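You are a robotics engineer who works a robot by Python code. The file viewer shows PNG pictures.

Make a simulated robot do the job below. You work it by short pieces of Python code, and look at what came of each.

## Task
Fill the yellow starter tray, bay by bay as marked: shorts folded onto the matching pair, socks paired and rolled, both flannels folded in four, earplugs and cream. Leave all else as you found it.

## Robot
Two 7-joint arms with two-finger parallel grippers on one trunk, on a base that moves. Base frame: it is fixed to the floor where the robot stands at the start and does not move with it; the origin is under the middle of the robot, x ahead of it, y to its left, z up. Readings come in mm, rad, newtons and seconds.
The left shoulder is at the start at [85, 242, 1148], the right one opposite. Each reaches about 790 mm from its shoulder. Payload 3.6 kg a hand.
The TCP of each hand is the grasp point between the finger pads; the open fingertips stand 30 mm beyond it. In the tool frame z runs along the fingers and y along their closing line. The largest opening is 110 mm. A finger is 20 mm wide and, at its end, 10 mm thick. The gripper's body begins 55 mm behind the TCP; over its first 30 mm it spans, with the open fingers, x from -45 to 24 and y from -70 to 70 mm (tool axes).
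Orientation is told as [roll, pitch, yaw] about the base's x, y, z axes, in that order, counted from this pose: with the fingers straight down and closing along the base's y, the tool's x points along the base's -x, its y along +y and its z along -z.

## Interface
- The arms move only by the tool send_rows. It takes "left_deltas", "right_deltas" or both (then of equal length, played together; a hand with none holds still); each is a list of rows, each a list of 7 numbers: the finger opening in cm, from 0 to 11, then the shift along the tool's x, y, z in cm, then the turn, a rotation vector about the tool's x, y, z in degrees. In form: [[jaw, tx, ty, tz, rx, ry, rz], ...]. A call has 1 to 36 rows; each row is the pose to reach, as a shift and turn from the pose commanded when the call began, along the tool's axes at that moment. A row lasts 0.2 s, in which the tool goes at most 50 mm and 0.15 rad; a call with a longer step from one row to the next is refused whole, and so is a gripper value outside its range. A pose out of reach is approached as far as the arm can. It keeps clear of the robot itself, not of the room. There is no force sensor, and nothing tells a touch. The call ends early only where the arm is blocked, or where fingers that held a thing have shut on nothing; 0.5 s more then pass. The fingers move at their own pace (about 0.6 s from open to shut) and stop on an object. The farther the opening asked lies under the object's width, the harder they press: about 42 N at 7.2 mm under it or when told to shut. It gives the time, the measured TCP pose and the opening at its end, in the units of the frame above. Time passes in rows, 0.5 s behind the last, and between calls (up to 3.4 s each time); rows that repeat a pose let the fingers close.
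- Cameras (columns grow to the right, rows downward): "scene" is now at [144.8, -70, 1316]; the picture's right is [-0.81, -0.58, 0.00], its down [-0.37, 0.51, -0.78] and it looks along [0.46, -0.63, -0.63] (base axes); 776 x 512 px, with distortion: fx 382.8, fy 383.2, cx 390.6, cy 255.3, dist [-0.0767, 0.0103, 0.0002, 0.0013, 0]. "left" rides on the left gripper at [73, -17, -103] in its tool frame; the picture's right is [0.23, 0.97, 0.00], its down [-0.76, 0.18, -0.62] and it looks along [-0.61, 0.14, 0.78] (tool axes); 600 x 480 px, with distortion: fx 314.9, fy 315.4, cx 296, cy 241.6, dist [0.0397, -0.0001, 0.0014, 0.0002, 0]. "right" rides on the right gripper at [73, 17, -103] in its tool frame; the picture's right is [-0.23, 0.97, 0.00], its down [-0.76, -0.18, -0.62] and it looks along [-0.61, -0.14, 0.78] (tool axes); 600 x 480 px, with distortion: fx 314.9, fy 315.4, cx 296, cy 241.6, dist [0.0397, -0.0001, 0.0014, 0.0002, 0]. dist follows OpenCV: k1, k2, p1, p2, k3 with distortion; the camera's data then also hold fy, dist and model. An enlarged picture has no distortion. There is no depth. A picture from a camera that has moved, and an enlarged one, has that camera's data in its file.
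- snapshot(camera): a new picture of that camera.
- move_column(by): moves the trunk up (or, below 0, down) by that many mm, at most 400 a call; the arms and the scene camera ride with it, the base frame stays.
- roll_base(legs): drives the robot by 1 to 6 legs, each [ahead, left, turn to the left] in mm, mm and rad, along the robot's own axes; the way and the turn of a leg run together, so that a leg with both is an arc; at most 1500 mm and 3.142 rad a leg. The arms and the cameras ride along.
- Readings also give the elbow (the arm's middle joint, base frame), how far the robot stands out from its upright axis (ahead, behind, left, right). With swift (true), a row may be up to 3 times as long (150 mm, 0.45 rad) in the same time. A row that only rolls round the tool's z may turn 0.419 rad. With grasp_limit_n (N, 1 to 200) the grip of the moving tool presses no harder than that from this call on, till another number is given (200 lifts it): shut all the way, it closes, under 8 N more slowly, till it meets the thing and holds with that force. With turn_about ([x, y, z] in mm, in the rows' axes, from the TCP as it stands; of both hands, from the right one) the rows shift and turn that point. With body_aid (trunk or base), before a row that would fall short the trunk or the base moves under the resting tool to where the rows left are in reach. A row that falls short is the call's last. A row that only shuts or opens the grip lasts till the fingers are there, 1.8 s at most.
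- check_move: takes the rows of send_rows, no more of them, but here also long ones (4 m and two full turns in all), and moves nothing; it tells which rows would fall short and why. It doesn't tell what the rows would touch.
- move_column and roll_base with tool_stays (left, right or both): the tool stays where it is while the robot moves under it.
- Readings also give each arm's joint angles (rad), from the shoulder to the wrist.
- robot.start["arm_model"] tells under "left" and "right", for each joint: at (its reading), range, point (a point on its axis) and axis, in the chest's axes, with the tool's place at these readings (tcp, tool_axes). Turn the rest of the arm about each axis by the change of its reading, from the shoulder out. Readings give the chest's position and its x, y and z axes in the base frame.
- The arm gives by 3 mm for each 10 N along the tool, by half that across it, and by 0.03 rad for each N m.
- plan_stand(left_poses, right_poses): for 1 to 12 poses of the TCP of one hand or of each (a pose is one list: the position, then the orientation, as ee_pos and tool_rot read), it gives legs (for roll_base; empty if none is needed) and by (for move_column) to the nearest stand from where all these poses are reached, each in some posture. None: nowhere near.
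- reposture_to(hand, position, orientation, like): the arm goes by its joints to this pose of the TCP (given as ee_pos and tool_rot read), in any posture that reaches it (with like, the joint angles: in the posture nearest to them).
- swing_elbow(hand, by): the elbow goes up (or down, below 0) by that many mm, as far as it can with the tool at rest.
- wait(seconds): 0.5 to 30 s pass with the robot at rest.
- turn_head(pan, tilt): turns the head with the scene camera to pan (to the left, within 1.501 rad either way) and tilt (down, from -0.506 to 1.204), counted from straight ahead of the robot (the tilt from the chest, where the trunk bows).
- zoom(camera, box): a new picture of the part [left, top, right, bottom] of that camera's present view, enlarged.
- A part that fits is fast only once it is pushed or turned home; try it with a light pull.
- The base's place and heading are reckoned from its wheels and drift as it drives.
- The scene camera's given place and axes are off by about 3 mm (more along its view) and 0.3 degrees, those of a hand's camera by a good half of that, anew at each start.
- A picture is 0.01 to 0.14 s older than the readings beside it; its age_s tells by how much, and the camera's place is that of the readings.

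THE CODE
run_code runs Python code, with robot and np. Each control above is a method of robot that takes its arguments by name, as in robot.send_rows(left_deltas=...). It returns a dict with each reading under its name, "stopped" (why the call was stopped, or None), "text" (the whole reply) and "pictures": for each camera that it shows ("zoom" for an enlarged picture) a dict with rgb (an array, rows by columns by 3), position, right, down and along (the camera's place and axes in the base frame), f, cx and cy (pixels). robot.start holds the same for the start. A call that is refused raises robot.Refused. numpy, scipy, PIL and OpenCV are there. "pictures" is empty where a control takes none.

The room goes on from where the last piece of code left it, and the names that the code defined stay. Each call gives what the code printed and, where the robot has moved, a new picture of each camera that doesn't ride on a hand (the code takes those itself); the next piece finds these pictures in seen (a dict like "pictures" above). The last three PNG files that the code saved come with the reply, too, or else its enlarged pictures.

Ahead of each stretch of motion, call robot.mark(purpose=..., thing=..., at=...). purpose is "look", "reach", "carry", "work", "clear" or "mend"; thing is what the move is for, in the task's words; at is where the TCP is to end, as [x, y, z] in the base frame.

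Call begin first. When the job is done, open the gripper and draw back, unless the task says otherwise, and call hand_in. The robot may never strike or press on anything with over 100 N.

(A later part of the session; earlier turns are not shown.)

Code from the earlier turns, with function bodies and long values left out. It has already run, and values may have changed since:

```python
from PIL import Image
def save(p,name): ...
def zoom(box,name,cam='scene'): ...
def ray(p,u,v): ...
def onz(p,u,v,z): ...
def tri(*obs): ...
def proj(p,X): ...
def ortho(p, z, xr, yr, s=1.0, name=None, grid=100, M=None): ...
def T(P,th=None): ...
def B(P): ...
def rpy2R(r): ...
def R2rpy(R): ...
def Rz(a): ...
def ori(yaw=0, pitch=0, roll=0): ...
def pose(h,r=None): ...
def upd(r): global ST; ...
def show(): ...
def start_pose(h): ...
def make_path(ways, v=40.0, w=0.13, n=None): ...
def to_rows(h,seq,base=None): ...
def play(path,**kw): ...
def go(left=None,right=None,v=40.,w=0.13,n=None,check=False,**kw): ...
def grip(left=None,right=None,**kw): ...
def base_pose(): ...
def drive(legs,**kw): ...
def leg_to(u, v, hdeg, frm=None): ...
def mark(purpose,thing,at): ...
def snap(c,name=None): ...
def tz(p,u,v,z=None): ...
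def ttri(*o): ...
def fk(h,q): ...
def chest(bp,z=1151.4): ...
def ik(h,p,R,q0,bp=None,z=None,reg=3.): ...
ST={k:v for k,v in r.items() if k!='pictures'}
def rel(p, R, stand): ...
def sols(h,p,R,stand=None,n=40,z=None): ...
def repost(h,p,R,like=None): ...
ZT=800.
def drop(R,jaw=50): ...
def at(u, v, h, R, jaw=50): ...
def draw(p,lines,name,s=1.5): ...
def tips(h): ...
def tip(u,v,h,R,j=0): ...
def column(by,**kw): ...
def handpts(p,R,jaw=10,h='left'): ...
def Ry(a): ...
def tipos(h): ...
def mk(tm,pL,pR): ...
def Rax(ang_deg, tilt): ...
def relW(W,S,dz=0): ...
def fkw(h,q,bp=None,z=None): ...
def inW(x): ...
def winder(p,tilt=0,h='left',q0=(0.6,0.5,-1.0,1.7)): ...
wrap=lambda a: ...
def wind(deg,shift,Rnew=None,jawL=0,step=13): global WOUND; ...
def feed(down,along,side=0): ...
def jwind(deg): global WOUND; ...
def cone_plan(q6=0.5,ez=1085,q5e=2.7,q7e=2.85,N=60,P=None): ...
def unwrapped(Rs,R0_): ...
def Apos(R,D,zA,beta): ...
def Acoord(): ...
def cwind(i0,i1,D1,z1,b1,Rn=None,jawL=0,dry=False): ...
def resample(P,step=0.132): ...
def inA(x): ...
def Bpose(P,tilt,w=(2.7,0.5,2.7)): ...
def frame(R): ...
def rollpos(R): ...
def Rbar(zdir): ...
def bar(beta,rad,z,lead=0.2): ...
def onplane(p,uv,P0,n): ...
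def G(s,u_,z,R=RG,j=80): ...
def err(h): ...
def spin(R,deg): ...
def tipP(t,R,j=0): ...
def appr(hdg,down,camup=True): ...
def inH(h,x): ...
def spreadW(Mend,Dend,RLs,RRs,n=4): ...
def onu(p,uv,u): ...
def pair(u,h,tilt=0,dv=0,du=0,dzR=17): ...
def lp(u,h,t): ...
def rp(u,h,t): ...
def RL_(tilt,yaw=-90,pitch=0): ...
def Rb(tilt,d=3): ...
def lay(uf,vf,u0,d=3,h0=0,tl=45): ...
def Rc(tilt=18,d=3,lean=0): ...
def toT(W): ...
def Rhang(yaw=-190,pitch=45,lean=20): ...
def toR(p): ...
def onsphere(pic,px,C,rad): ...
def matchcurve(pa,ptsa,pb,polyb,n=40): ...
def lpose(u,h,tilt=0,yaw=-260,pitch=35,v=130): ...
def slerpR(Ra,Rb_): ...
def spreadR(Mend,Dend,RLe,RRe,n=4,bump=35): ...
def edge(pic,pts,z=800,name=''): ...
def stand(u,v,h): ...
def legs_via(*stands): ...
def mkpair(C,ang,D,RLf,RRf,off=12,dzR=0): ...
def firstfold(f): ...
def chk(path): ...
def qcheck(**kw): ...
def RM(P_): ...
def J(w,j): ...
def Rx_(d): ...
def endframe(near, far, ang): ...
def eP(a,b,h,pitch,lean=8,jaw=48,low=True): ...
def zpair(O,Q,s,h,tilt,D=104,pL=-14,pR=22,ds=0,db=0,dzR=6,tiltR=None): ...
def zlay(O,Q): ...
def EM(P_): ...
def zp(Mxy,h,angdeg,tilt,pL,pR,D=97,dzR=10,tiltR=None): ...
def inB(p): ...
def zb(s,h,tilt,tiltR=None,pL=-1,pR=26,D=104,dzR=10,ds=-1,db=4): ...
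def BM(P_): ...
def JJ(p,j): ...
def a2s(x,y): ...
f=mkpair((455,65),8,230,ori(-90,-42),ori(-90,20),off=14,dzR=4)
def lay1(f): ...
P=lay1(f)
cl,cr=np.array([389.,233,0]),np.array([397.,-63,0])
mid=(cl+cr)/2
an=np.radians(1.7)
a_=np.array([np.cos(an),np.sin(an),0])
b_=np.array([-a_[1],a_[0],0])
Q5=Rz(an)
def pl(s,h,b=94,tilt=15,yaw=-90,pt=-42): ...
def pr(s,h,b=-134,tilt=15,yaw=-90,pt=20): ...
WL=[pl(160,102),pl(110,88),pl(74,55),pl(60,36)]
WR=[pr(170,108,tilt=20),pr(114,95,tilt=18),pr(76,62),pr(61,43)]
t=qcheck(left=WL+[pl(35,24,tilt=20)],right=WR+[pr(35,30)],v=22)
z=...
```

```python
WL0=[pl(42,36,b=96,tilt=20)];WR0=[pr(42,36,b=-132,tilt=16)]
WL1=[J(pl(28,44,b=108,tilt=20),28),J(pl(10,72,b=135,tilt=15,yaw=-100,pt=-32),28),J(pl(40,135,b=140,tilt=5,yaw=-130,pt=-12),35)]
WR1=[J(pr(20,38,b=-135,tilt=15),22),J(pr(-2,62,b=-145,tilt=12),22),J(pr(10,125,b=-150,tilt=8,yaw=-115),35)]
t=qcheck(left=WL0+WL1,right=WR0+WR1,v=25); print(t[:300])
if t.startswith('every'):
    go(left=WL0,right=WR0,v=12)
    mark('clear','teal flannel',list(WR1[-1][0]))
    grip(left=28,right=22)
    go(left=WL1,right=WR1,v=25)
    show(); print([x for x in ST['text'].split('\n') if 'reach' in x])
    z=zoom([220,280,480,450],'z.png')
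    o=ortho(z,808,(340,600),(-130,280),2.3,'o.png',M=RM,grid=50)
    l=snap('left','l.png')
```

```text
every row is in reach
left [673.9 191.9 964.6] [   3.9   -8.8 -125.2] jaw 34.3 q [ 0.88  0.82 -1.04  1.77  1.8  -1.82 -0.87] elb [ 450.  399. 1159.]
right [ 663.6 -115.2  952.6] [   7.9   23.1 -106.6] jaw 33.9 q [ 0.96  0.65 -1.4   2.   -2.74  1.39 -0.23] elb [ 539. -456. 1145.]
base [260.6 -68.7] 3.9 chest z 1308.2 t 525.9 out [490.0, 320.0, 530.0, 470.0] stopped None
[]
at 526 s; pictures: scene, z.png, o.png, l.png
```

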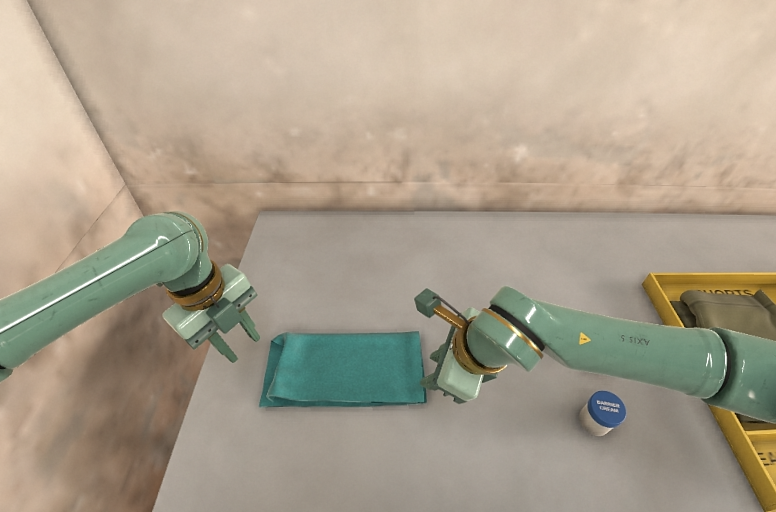

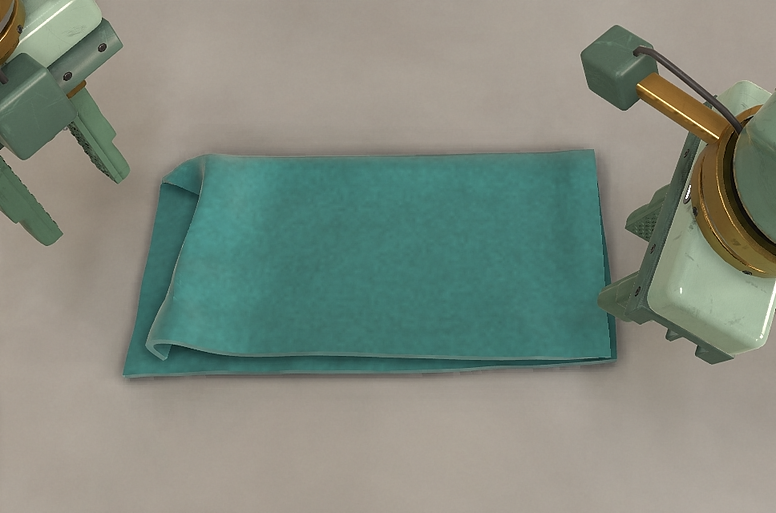

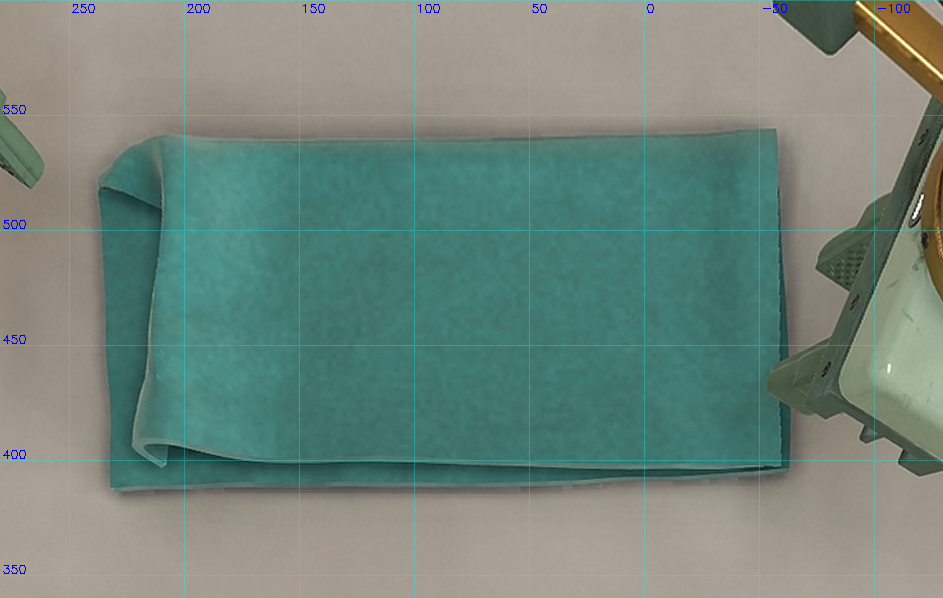

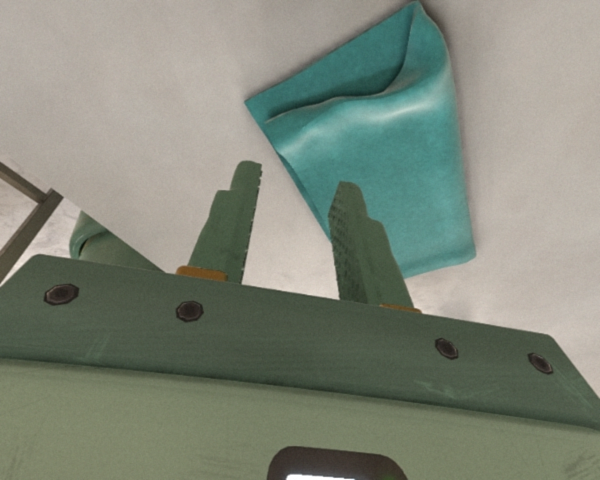

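```python
EO,EQ=endframe((397,-61),(544,-58),1.5)
u0,v0,th0=base_pose()
S_=(u0-8,v0-12,np.degrees(th0)-21)
WL=relW([eP(50,12,70,0),eP(50,12,-3,0)],S_); WR=relW([eP(-48,10,70,26),eP(-48,10,3,26)],S_)
t=qcheck(left=WL,right=WR,v=40); print(t[:420])
if t.startswith('every'):
    mark('reach','teal flannel',list(eP(-48,10,0,26)[0]))
    L_=legs_via(S_); print(L_)
    drive(L_); show()
    z=zoom([120,280,400,470],'z.png')
    o=ortho(z,808,(-110,110),(-50,330),2.3,'o.png',M=EM,grid=50)
```

```text
every row is in reach
[[-6.603766771325415, -12.91257076753054, -0.36651914291880916]]
left [731.4  17.8 964. ] [   3.9   -8.9 -145.8] jaw 34.3 q [ 0.87  0.82 -1.04  1.77  1.79 -1.82 -0.87] elb [ 594.  290. 1159.]
right [ 613.8 -265.6  952.8] [   7.9   23.1 -127.1] jaw 33.9 q [ 0.96  0.65 -1.4   2.   -2.74  1.4  -0.23] elb [ 376. -541. 1145.]
base [252.3 -80.1] -16.6 chest z 1308.2 t 527.4 out [490.0, 300.0, 530.0, 470.0] stopped None
at 527 s; pictures: scene, z.png, o.png
```

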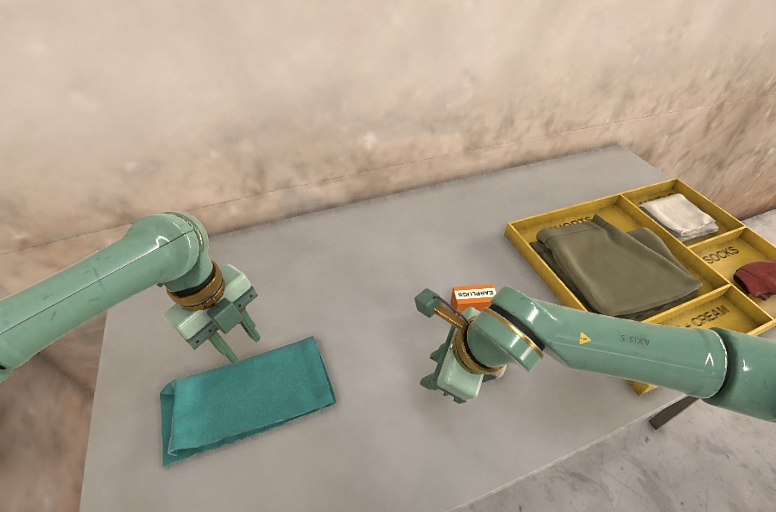

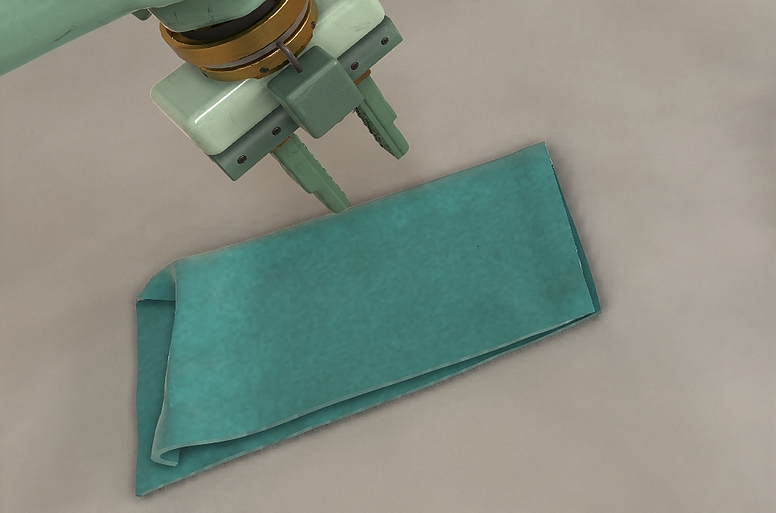

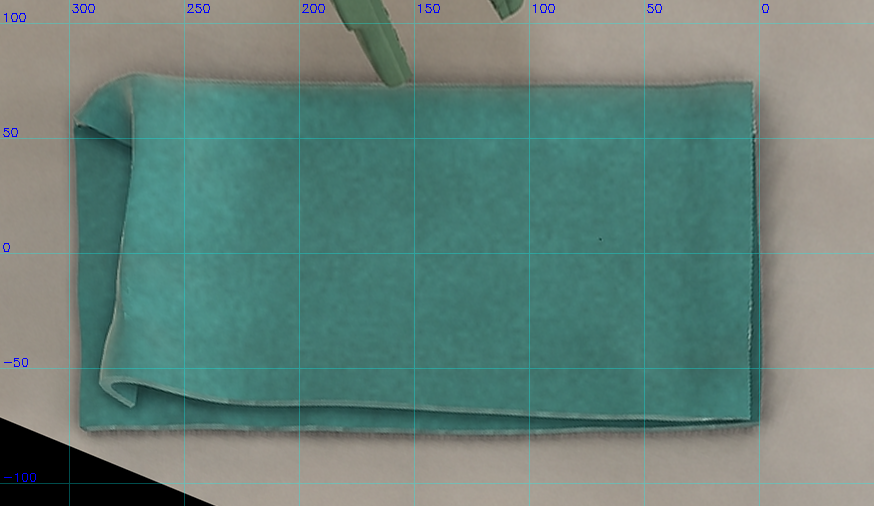

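```python
WL=[eP(58,50,95,-2,4,44),eP(50,13,35,0)];WR=[eP(-70,-50,100,25,4,44),eP(-48,11,42,26)]
t=qcheck(left=WL+[eP(50,13,0,0)],right=WR+[eP(-48,11,5,26)]); print(t[:400])
if t.startswith('every'):
    go(left=WL,right=WR)
    show(); print([x for x in ST['text'].split('\n') if 'reach' in x])
    l=snap('left','l.png');r=snap('right','r.png')
    o1=ortho(l,807,(-110,110),(-70,110),2.5,None,M=EM,grid=25);o2=ortho(r,815,(-110,110),(-70,110),2.5,None,M=EM,grid=25)
    Image.fromarray(np.hstack([o1,o2])).save('o.png')
```

```text
every row is in reach
left [782.8 -82.7 870.3] [-7.700e+00  1.000e-01 -1.746e+02] jaw 48.3 q [ 0.97  0.26 -1.2   1.04  1.45 -1.83 -1.45] elb [ 617.  118. 1127.]
right [672.1 -94.6 878.3] [  -9.    25.8 -178.7] jaw 46.9 q [ 1.09  0.02 -1.8   1.43 -2.85  1.2   1.04] elb [ 482. -377. 1141.]
base [252.3 -80.2] -16.6 chest z 1308.5 t 530.6 out [600.0, 300.0, 370.0, 300.0] stopped None
[]
at 531 s; pictures: scene, l.png, r.png, o.png
```

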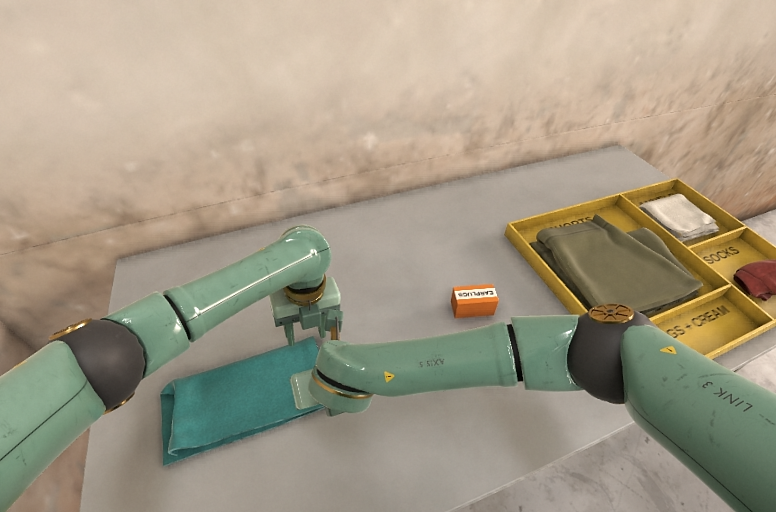

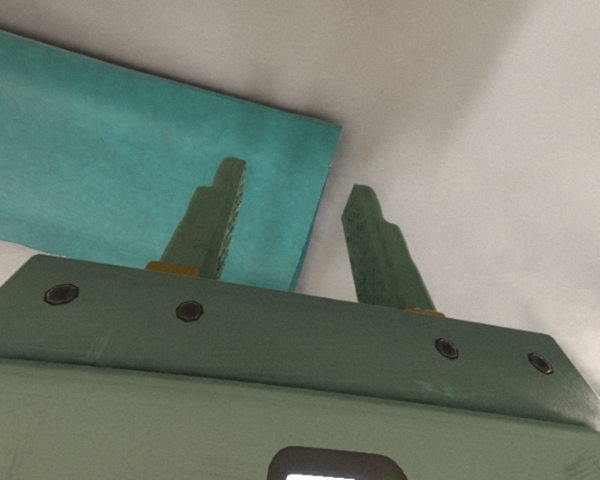

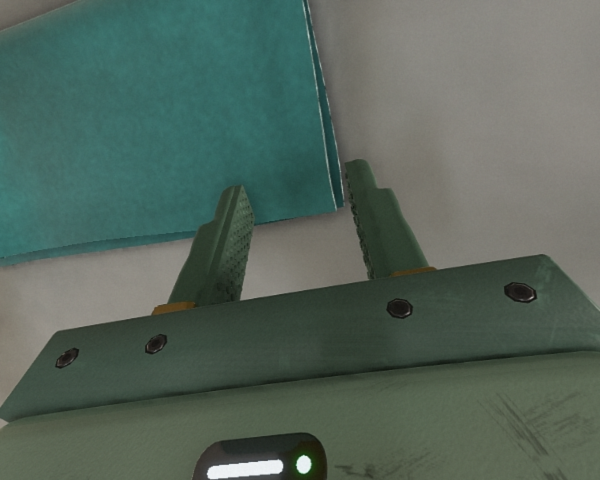

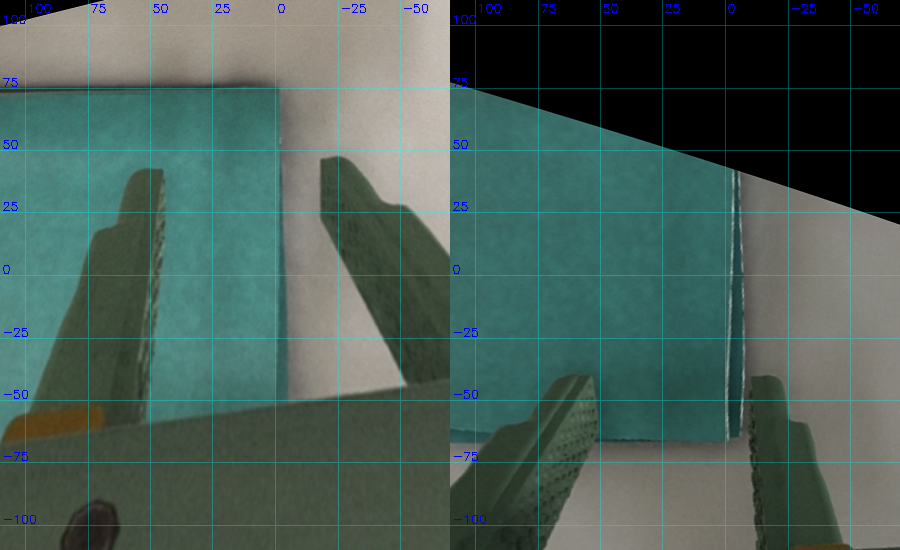

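```python
go(left=[eP(53,14,8,0),eP(53,14,-2.5,0)],right=[eP(-45,9,16,26),eP(-45,9,5.5,26)],v=14)
print(err('left'),err('right'))
```

```text
[ 0.  -1.1  2.6] [0.  0.3 2.1]
at 532 s; pictures: scene
```

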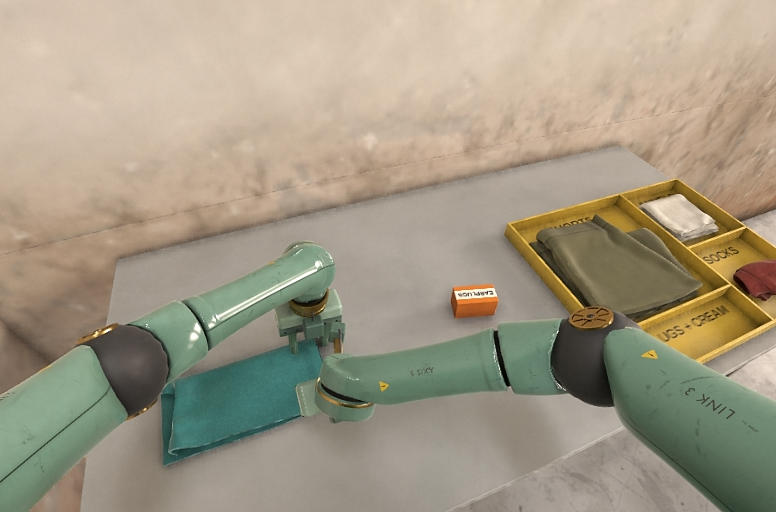

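```python
pL_,RL0=start_pose('left');pR_,RR0=start_pose('right')
steps=[(40,7),(26,14),(0,19),(0,19)]
WL=[(pL_-RL0[:,1]*s,RL0,j) for j,s in steps];WR=[(pR_-RR0[:,1]*s,RR0,j) for j,s in steps]
mark('work','teal flannel',list(WR[-1][0]))
path={'left':WL,'right':WR}
play(path)
show();print(err('left'),err('right'))
r1=zoom([200,90,400,250],'r1.png','right'); l1=zoom([210,100,410,260],'l1.png','left')
```

```text
left [783.6 -63.4 835.7] [  -8.1    0.2 -174.8] jaw 8.4 q [ 0.93  0.26 -1.21  0.96  1.38 -1.72 -1.55] elb [ 610.  120. 1116.]
right [674.2 -77.7 844.5] [  -9.1   25.9 -178.4] jaw 8.4 q [ 1.11 -0.09 -1.95  1.27 -2.76  1.03  1.18] elb [ 489. -346. 1145.]
base [252.3 -80.1] -16.6 chest z 1307.8 t 533.2 out [600.0, 300.0, 370.0, 300.0] stopped None
[-0.5 -0.8  1.1] [ 0.3 -0.1  0.6]
at 533 s; pictures: scene, r1.png, l1.png
```

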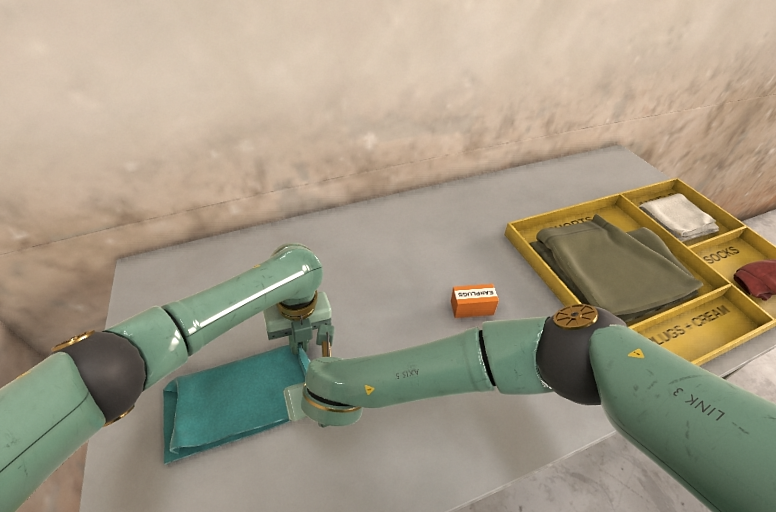

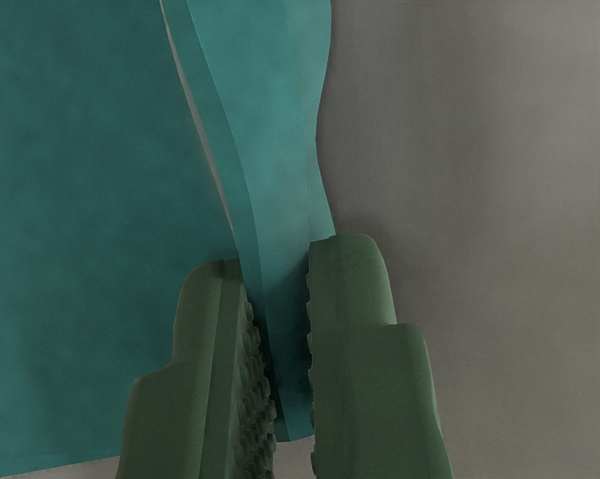

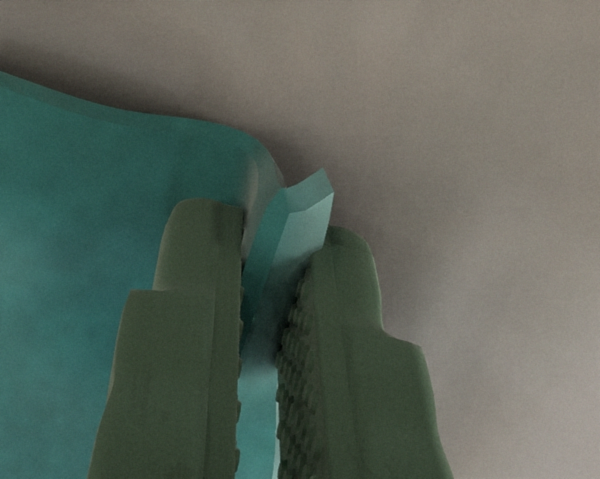

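```python
u1,v1,th1=base_pose()
tl,tr=tipos('left'),tipos('right'); print(EQ.T@(tl-EO),EQ.T@(tr-EO))
RL0=start_pose('left')[1];RR0=start_pose('right')[1]
d1=EQ@[0,12,30];d2=EQ@[-4,40,85]
a0=np.degrees(np.arctan2(EQ[1,0],EQ[0,0]))-90
Mf=Rz(th1)@[498,-20,0]+[u1,v1,0]
Ma=(EO+EQ@[0,125,0])[:2];Mb=(EO+EQ@[5,110,0])[:2]
P=[(tipP(tl+d1,RL0),tipP(tr+d1,RR0)),(tipP(tl+d2,EQ@Rx_(4)@ori(-178,-1)),tipP(tr+d2,EQ@Rx_(4)@ori(-178,26))),
   zp(Ma,185,a0+12,0,-2,26,D=98),zp(Mb,290,a0+38,5,-2,26,D=99),zp((Mf[:2]+Mb)/2,360,a0+65,12,-2,26,D=101),zp(Mf[:2],385,np.degrees(th1)+20,18,-2,26,D=102)]
t=qcheck(left=[p[0] for p in P],right=[p[1] for p in P],v=28); print(t[:400])
if t.startswith('every'):
    mark('carry','teal flannel',list(P[-1][1][0]))
    go(left=[p[0] for p in P],right=[p[1] for p in P],v=28)
    show();print(err('left'),err('right'))
    z=zoom([280,150,520,390],'z.png'); r=snap('right','r.png'); l=snap('left','l.png')
```

```text
[ 53.          32.81509331 804.87617435] [-45.          27.81509331 817.21722384]
every row is in reach
left [ 710.5 -191.5 1213.9] [ 18.   -1.7 -87.1] jaw 6.6 q [ 1.81  0.25 -1.5   1.67  2.15 -2.09  0.89] elb [ 667.   99. 1363.]
right [ 720.7 -306.2 1220.4] [ 20.1  24.8 -78.2] jaw 5.2 q [ 1.8   0.62 -1.58  1.59 -1.6   1.36 -1.44] elb [ 431. -551. 1353.]
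base [252.3 -80.1] -16.6 chest z 1307.8 t 538.5 out [570.0, 300.0, 350.0, 460.0] stopped None
[-0.1 -1.7  0.4] [ 0.2 -0.5 -0.2]
at 540 s; pictures: scene, z.png, r.png, l.png
```

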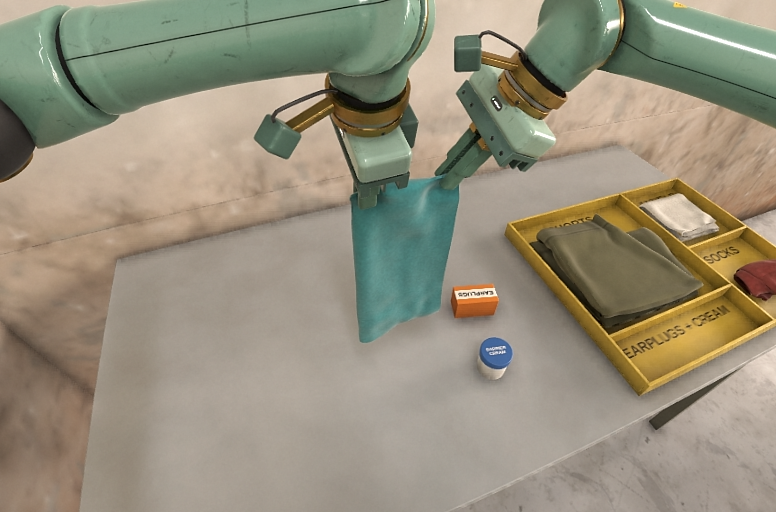

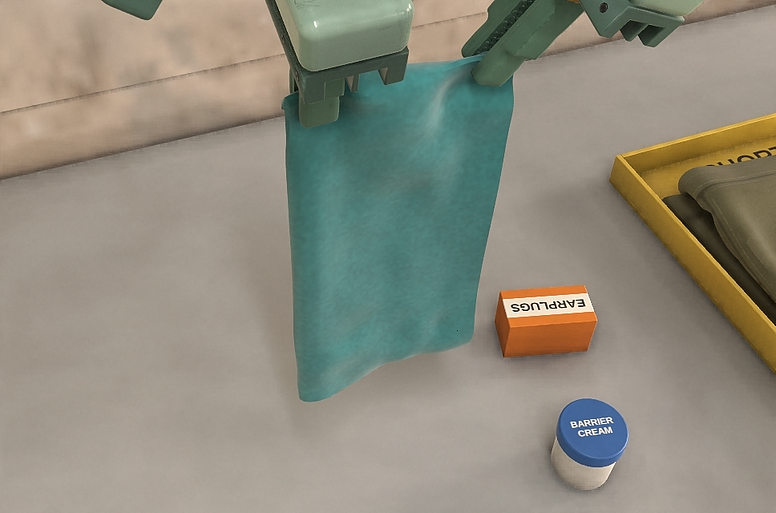

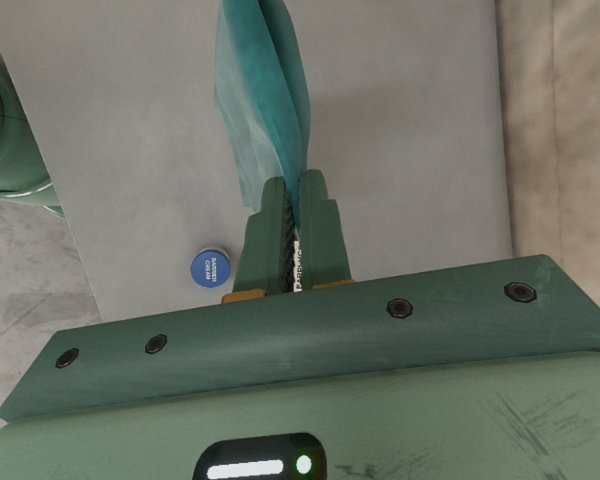

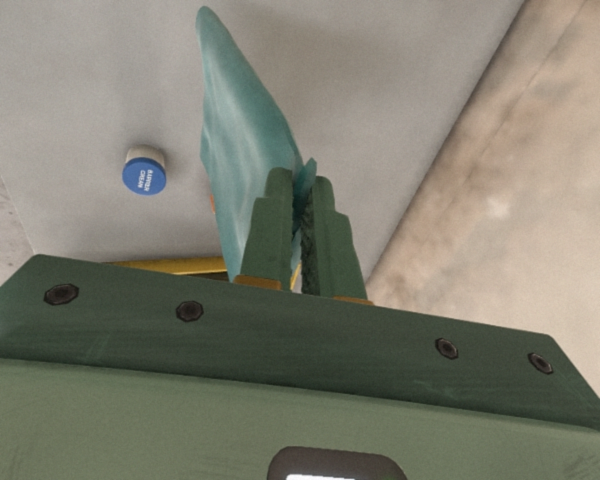

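```python
z1=zoom([415,150,485,205],'z1.png'); z2=zoom([345,295,455,355],'z2.png'); r1=zoom([220,100,370,260],'r1.png','right')
print(ST['right_gripper_width'])
```

```text
5.2
at 541 s; pictures: z1.png, z2.png, r1.png
```

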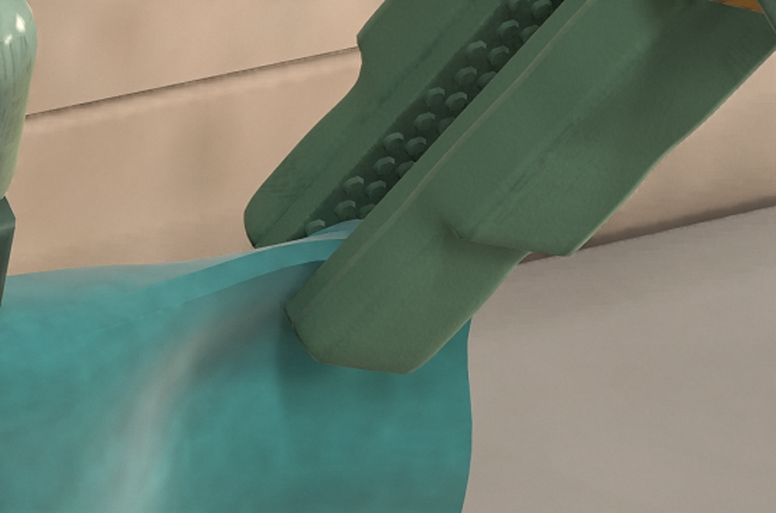

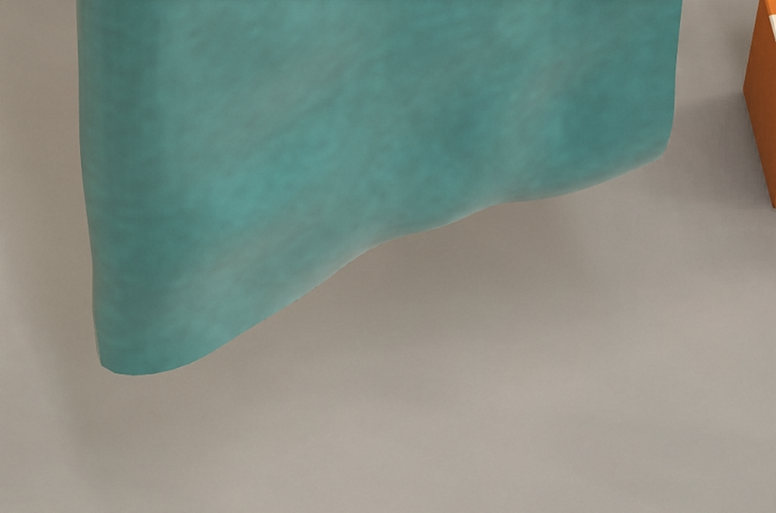

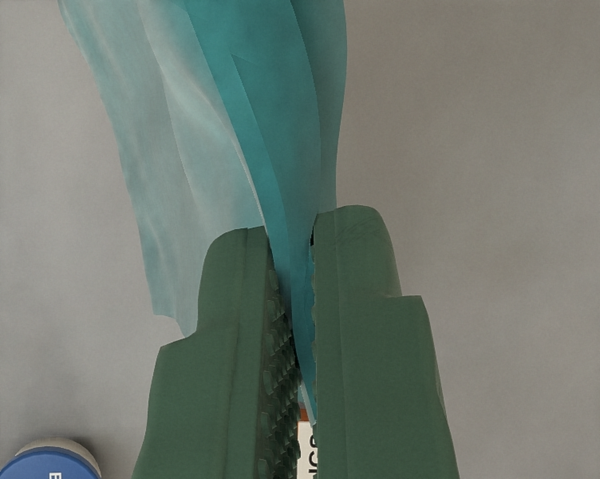

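```python
s=seen['scene']
edge(s,[(117,259),(620,146)],name='far edge')
edge(s,[(80,511),(117,259)],name='left edge')
edge(s,[(456,511),(745,366)],name='near edge')
edge(s,[(507,224),(678,179)],843,name='tray far')
print(base_pose())
```

```text
far edge [[1171.0, 358.0], [1261.0, -1225.0]] hdg -86.7
left edge [[597.0, 320.0], [1171.0, 358.0]] hdg 3.7
near edge [[444.0, -240.0], [484.0, -888.0]] hdg -86.5
tray far [[964.0, -597.0], [998.0, -1197.0]] hdg -86.7
(np.float64(252.30443342493746), np.float64(-80.07604432114083), -0.289)
at 541 s; pictures: none, as the robot has not moved
```

```python
L_=legs_via((301,-938,np.degrees(base_pose()[2]))); print(L_)
assert abs(L_[0][2])<0.01
mark('carry','teal flannel',[770,-1160,1220])
drive(L_)
show()
S24=snap('scene','s.png')
z=zoom([230,190,590,470],'z.png')
o=ortho(z,843,(500,1050),(-1300,-850),1.8,'o.png',M=B,grid=50)
```

```text
[[291.1791709026784, -808.4673539260299, 0.0]]
left [  760.2 -1027.7  1213.9] [ 18.   -1.8 -86.2] jaw 6.6 q [ 1.81  0.25 -1.5   1.67  2.15 -2.09  0.89] elb [ 711. -738. 1363.]
right [  773.  -1142.1  1220.6] [ 20.   24.9 -76.8] jaw 5.2 q [ 1.8   0.62 -1.58  1.59 -1.6   1.36 -1.44] elb [  489. -1393.  1353.]
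base [ 302.4 -927.1] -15.7 chest z 1307.7 t 545.4 out [570.0, 330.0, 350.0, 460.0] stopped None
at 546 s; pictures: scene, s.png, z.png, o.png
```

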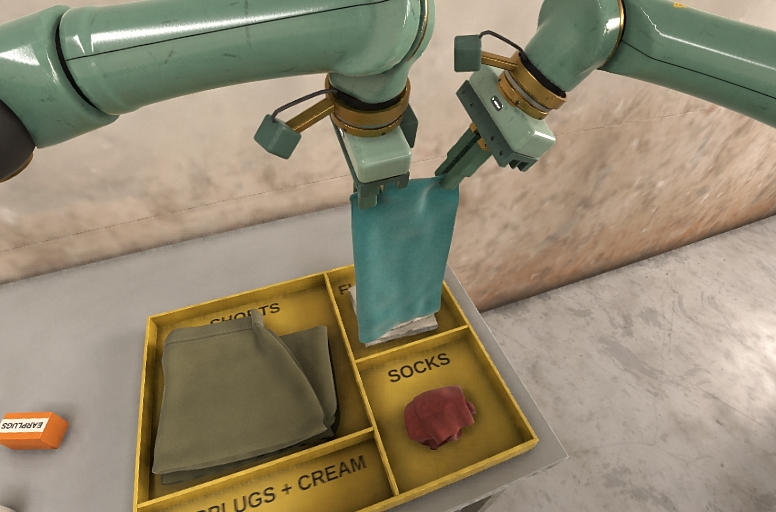

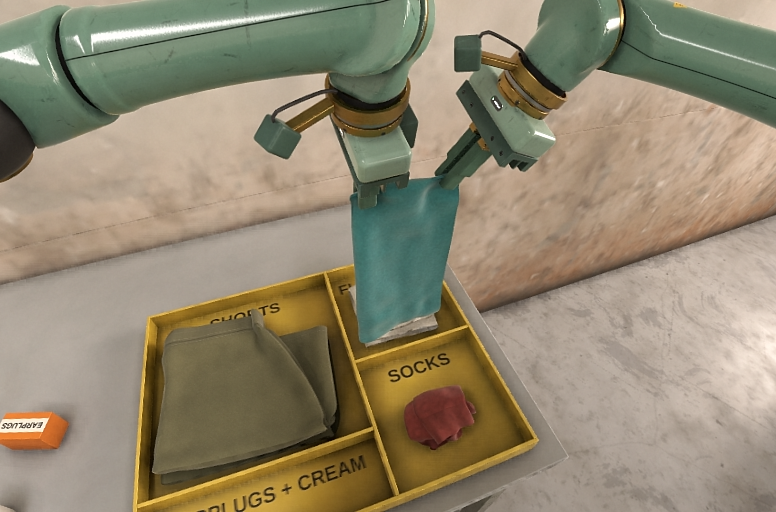

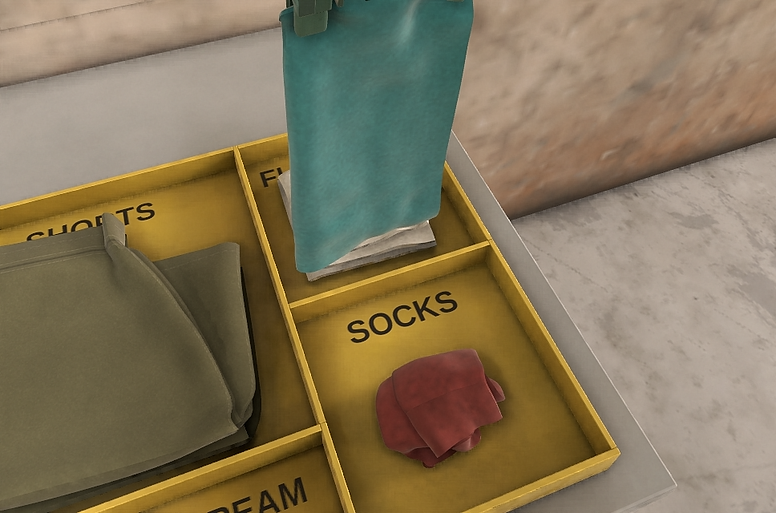

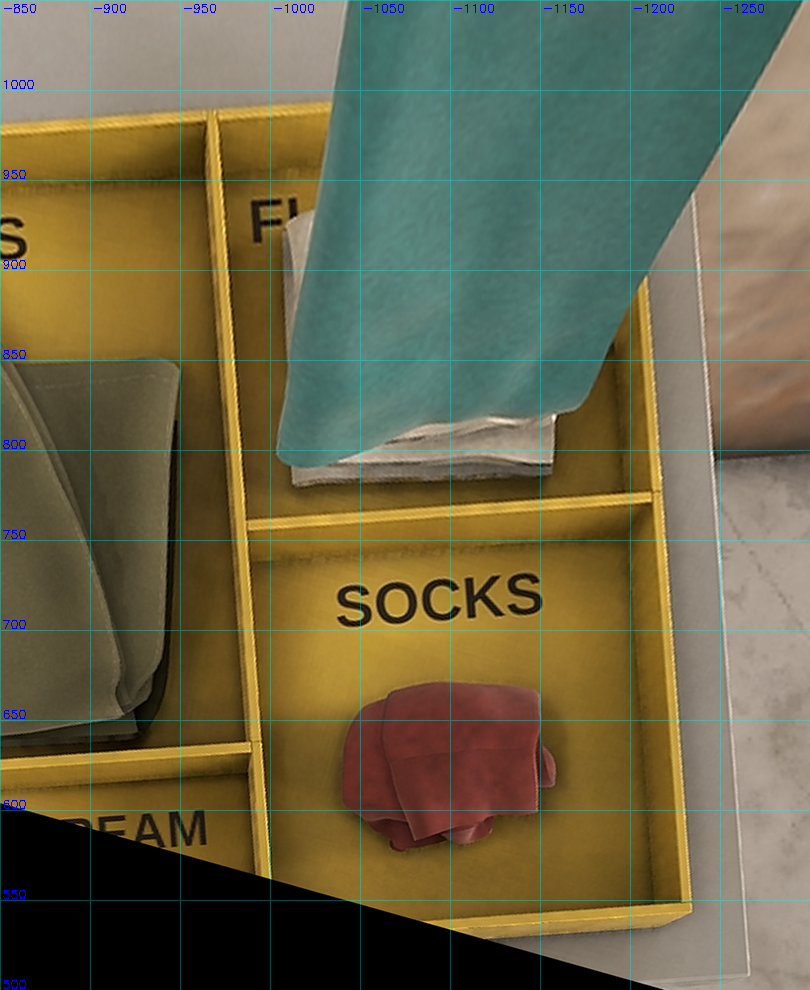

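```python
Ob=np.array([880.5,-1092,0]);Qb=Rz(np.radians(4.1))
def zb(s,h,tilt,tiltR=None,pL=-2,pR=26,D=100,dzR=10,ds=-1,db=3): return zpair(Ob,Qb,s,h,tilt,D=D,pL=pL,pR=pR,ds=ds,db=db,dzR=dzR,tiltR=tiltR)
P0=[zb(-62,335,18)]
P1=[zb(-48,300,20),zb(-22,265,24),zb(10,228,30),zb(44,188,37,39),zb(68,152,43,46),zb(45,128,40,43),zb(-30,62,30)]
t=qcheck(left=[p[0] for p in P0+P1],right=[p[1] for p in P0+P1],v=25); print(t[:500])
if t.startswith('every'):
    go(left=[p[0] for p in P0],right=[p[1] for p in P0],v=12,w=0.06)
    show();print(err('left'),err('right'))
    z=zoom([320,170,520,370],'z.png'); r=snap('right','r.png'); l=snap('left','l.png')
```

```text
every row is in reach
left [  804.6 -1041.5  1163.8] [ 18.   -1.8 -86.2] jaw 6.6 q [ 1.66  0.21 -1.49  1.5   1.95 -2.02  0.71] elb [ 714. -753. 1318.]
right [  815.1 -1156.6  1171.1] [ 19.8  24.7 -77.1] jaw 5.2 q [ 1.71  0.54 -1.6   1.38 -1.59  1.32 -1.58] elb [  510. -1374.  1327.]
base [ 302.4 -926.9] -15.7 chest z 1307.7 t 548.0 out [610.0, 330.0, 340.0, 440.0] stopped None
[0.  1.7 0.3] [-0.5  0.4  0.5]
at 549 s; pictures: scene, z.png, r.png, l.png
```

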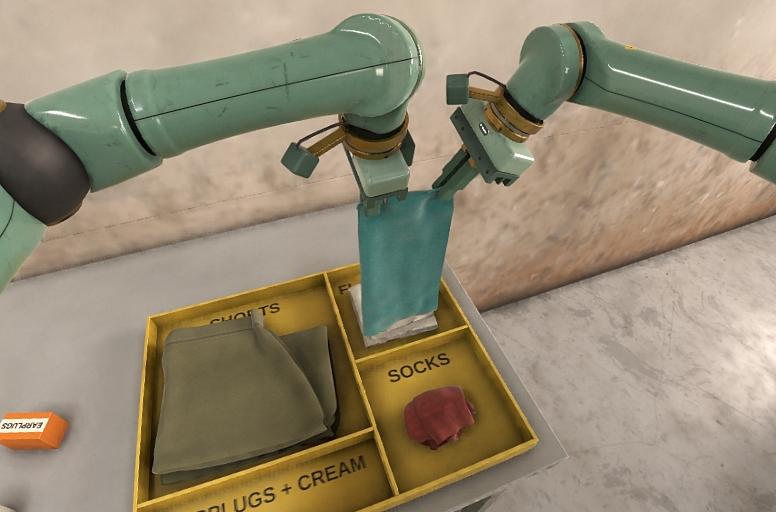

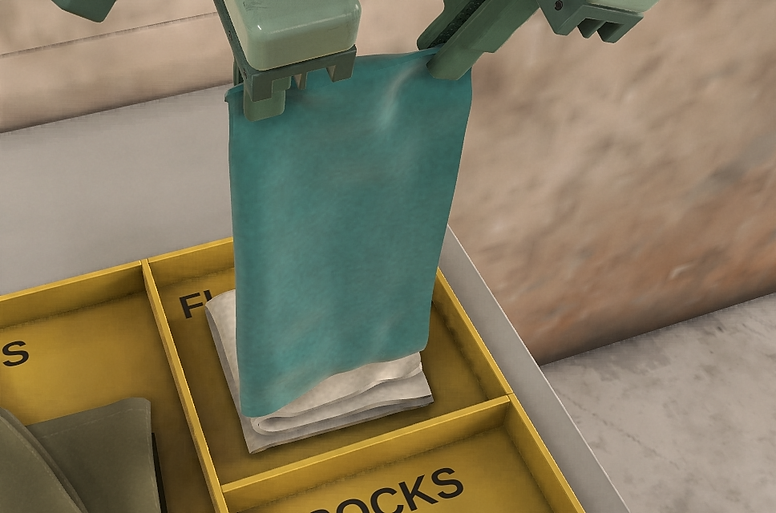

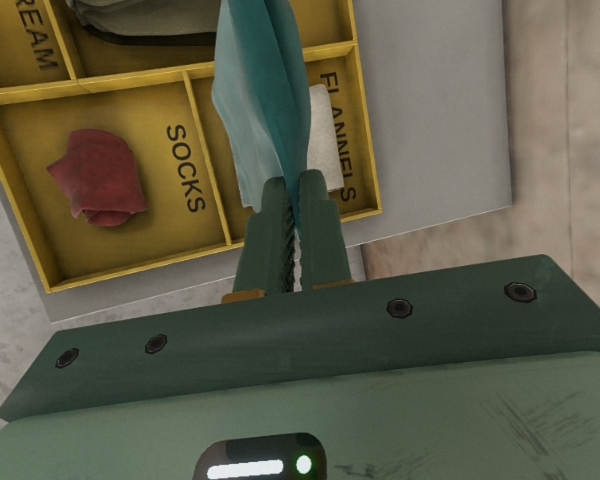

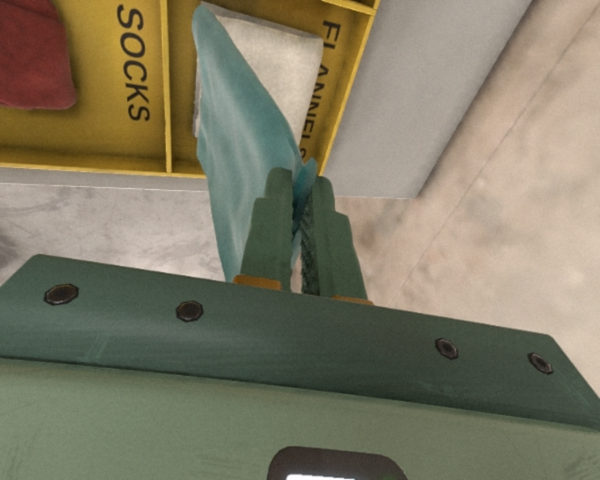

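```python
P_,e=ttri((z,248,416),(l,202,3),(r,213,95)); print('left bottom',inB(P_),e)
P_,e=ttri((z,248,416),(l,202,3)); print('left bottom',inB(P_),e)
P_,e=ttri((z,426,345),(r,243,207)); print('right bottom',inB(P_),e)
P_,e=ttri((z,426,345),(l,198,157)); print('right bottom',inB(P_),e)
print('white hem',inB(tz(z,250,451,812)),inB(tz(z,432,401,812)))
print(inB(tipos('left')),inB(tipos('right')))
l1=zoom([150,0,330,144],'l1.png','left')
```

```text
left bottom [-80.4  80.5 862.2] [3.9, 4.3, 5.6]
left bottom [-82.3  84.2 872.3] [1.7, 1.7]
right bottom [-78.1 -61.8 884.7] [4.5, 4.5]
right bottom [-84.9 -54.1 899.8] [2.2, 2.2]
white hem [-74.5  81.4 812. ] [-80.5 -67.7 812. ]
[ -63.   53. 1135.] [ -61.  -47. 1145.]
at 549 s; pictures: l1.png
```

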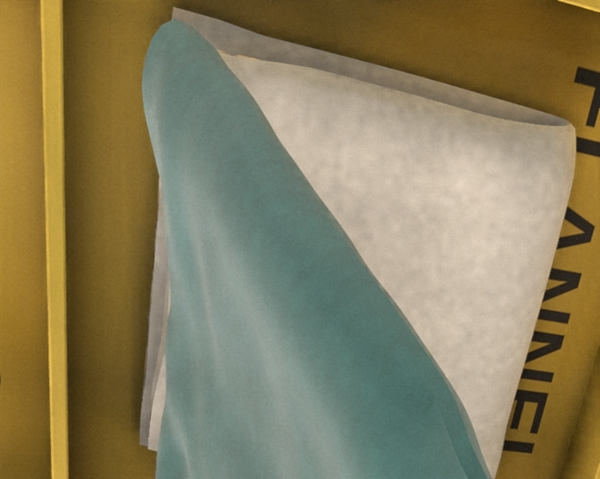

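```python
def zb(s,h,tilt,tiltR=None,pL=-2,pR=26,D=99,dzR=10,ds=-1,db=-2): return zpair(Ob,Qb,s,h,tilt,D=D,pL=pL,pR=pR,ds=ds,db=db,dzR=dzR,tiltR=tiltR)
P1=[zb(-58,314,19),zb(-42,290,21),zb(-15,260,25),zb(15,225,31),zb(46,188,37,39),zb(70,152,43,46)]
t=qcheck(left=[p[0] for p in P1],right=[p[1] for p in P1],v=16); print(t[:500])
if t.startswith('every'):
    mark('carry','teal flannel',list(P1[-1][1][0]))
    go(left=[p[0] for p in P1],right=[p[1] for p in P1],v=16)
    show();print(err('left'),err('right'))
    z=zoom([310,220,510,390],'z.png'); r=snap('right','r.png')
    o=ortho(z,832,(-130,130),(-130,130),3,'o.png',M=BM,grid=25)
```

```text
every row is in reach
left [  925.2 -1037.6   974.4] [ 43.2  -1.5 -87.3] jaw 6.3 q [ 1.3   0.08 -1.68  1.04  0.95 -1.4   0.44] elb [ 688. -785. 1201.]
right [  936.4 -1151.5   980.9] [ 48.9  17.8 -66.2] jaw 5.2 q [ 1.2   0.17 -1.32  0.64 -1.45  0.7  -2.27] elb [  543. -1270.  1181.]
base [ 302.4 -926.9] -15.7 chest z 1307.7 t 552.8 out [700.0, 330.0, 310.0, 340.0] stopped None
[-0.3  2.5  0.5] [-0.2  1.3  0.2]
at 553 s; pictures: scene, z.png, r.png, o.png
```

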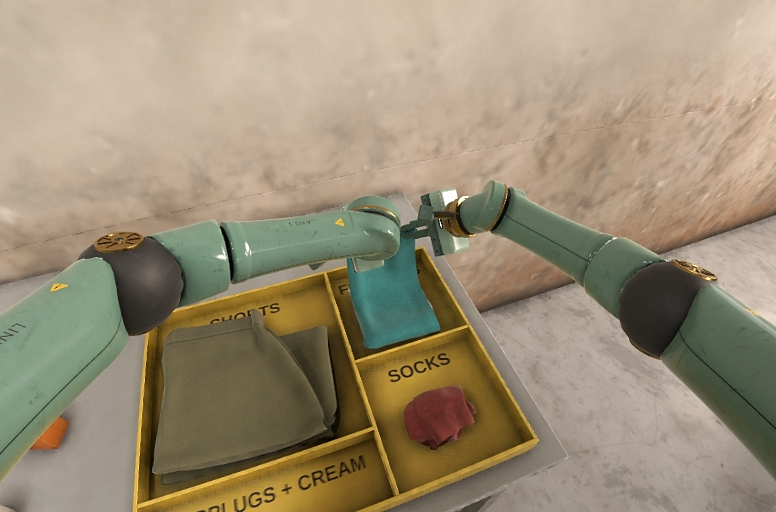

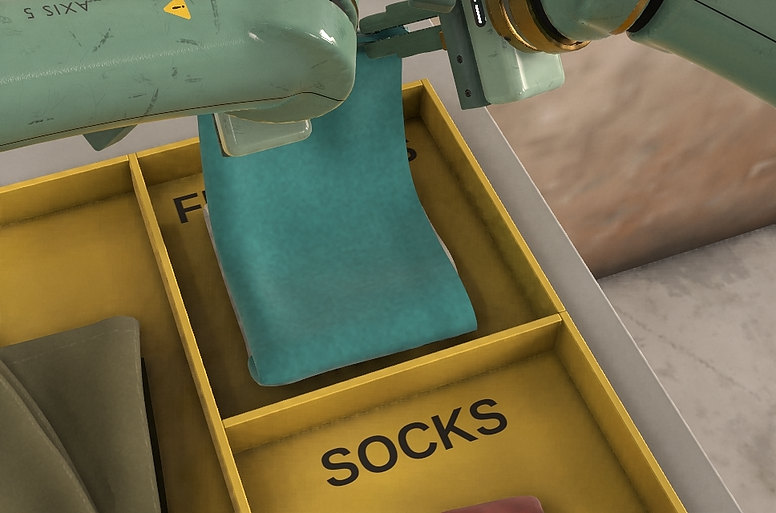

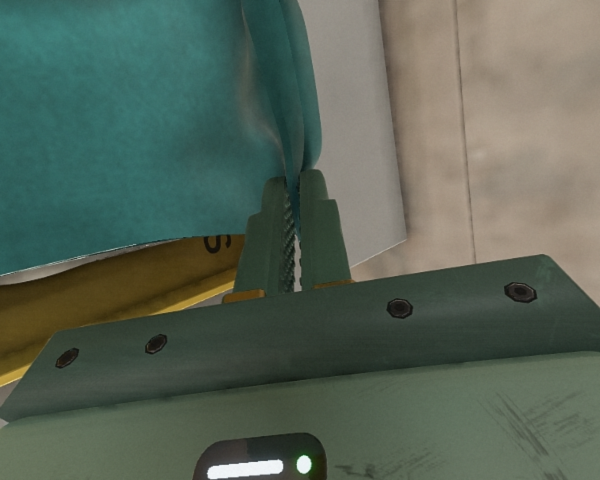

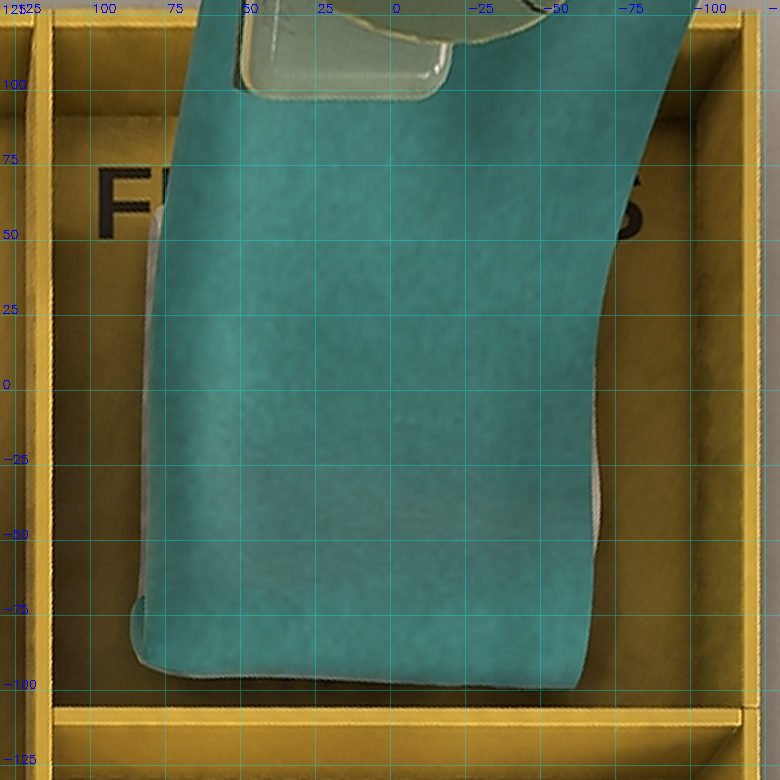

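```python
z1=zoom([350,300,450,360],'z1.png'); r1=zoom([0,150,200,310],'r1.png','right'); l=snap('left','l.png')
```

```text
at 553 s; pictures: z1.png, r1.png, l.png
```

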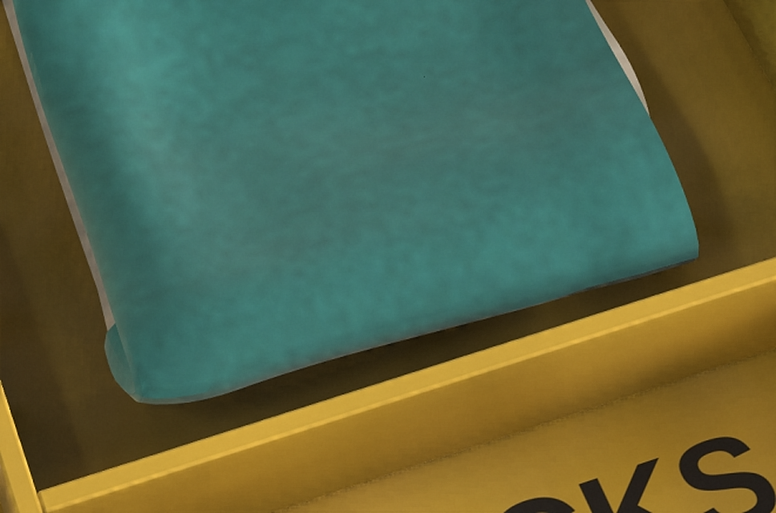

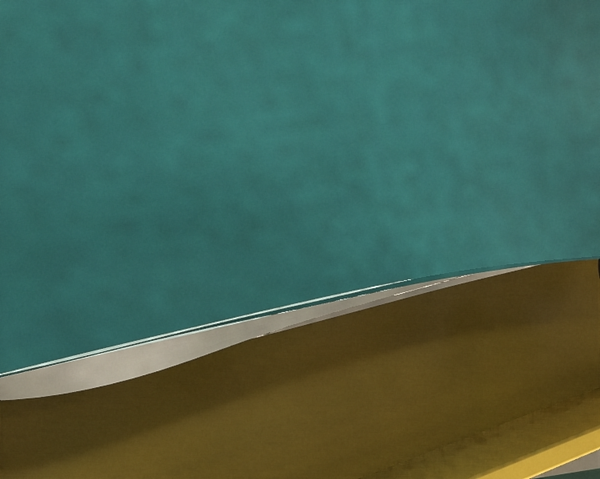

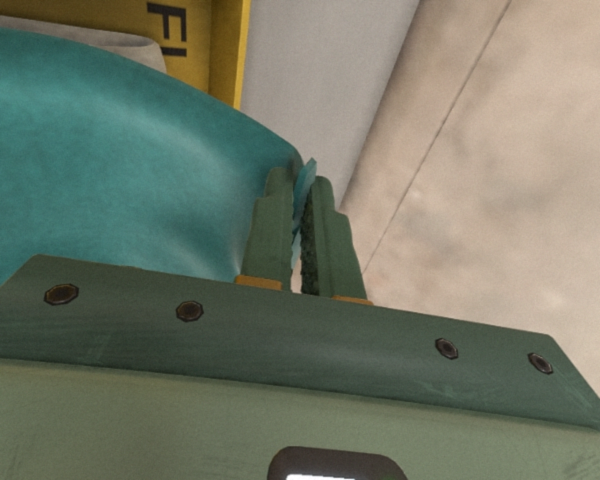

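```python
for P in ([zb(88,142,48,51),zb(106,134,54,57)],[zb(85,140,48,52),zb(100,128,54,58)],[zb(88,142,50,54,pR=22),zb(108,134,56,62,pR=20)]):
    print(qcheck(left=[p[0] for p in P],right=[p[1] for p in P],v=10)[:400])
```

```text
right hand would fall short: row 4, 5 (row 4: the arm is stretched; short by 12.0 mm and 0.07 rad; the last pose is in reach with the trunk moved by -100.0 mm; with body_aid the robot looks for a place from which the rows are in reach)
right hand would fall short: row 4, 5 (row 4: the arm is stretched; short by 9.0 mm and 0.052 rad; the last pose is in reach with the trunk moved by -100.0 mm; with body_aid the robot looks for a place from which the rows are in reach)
every row is in reach
at 553 s; pictures: scene
```

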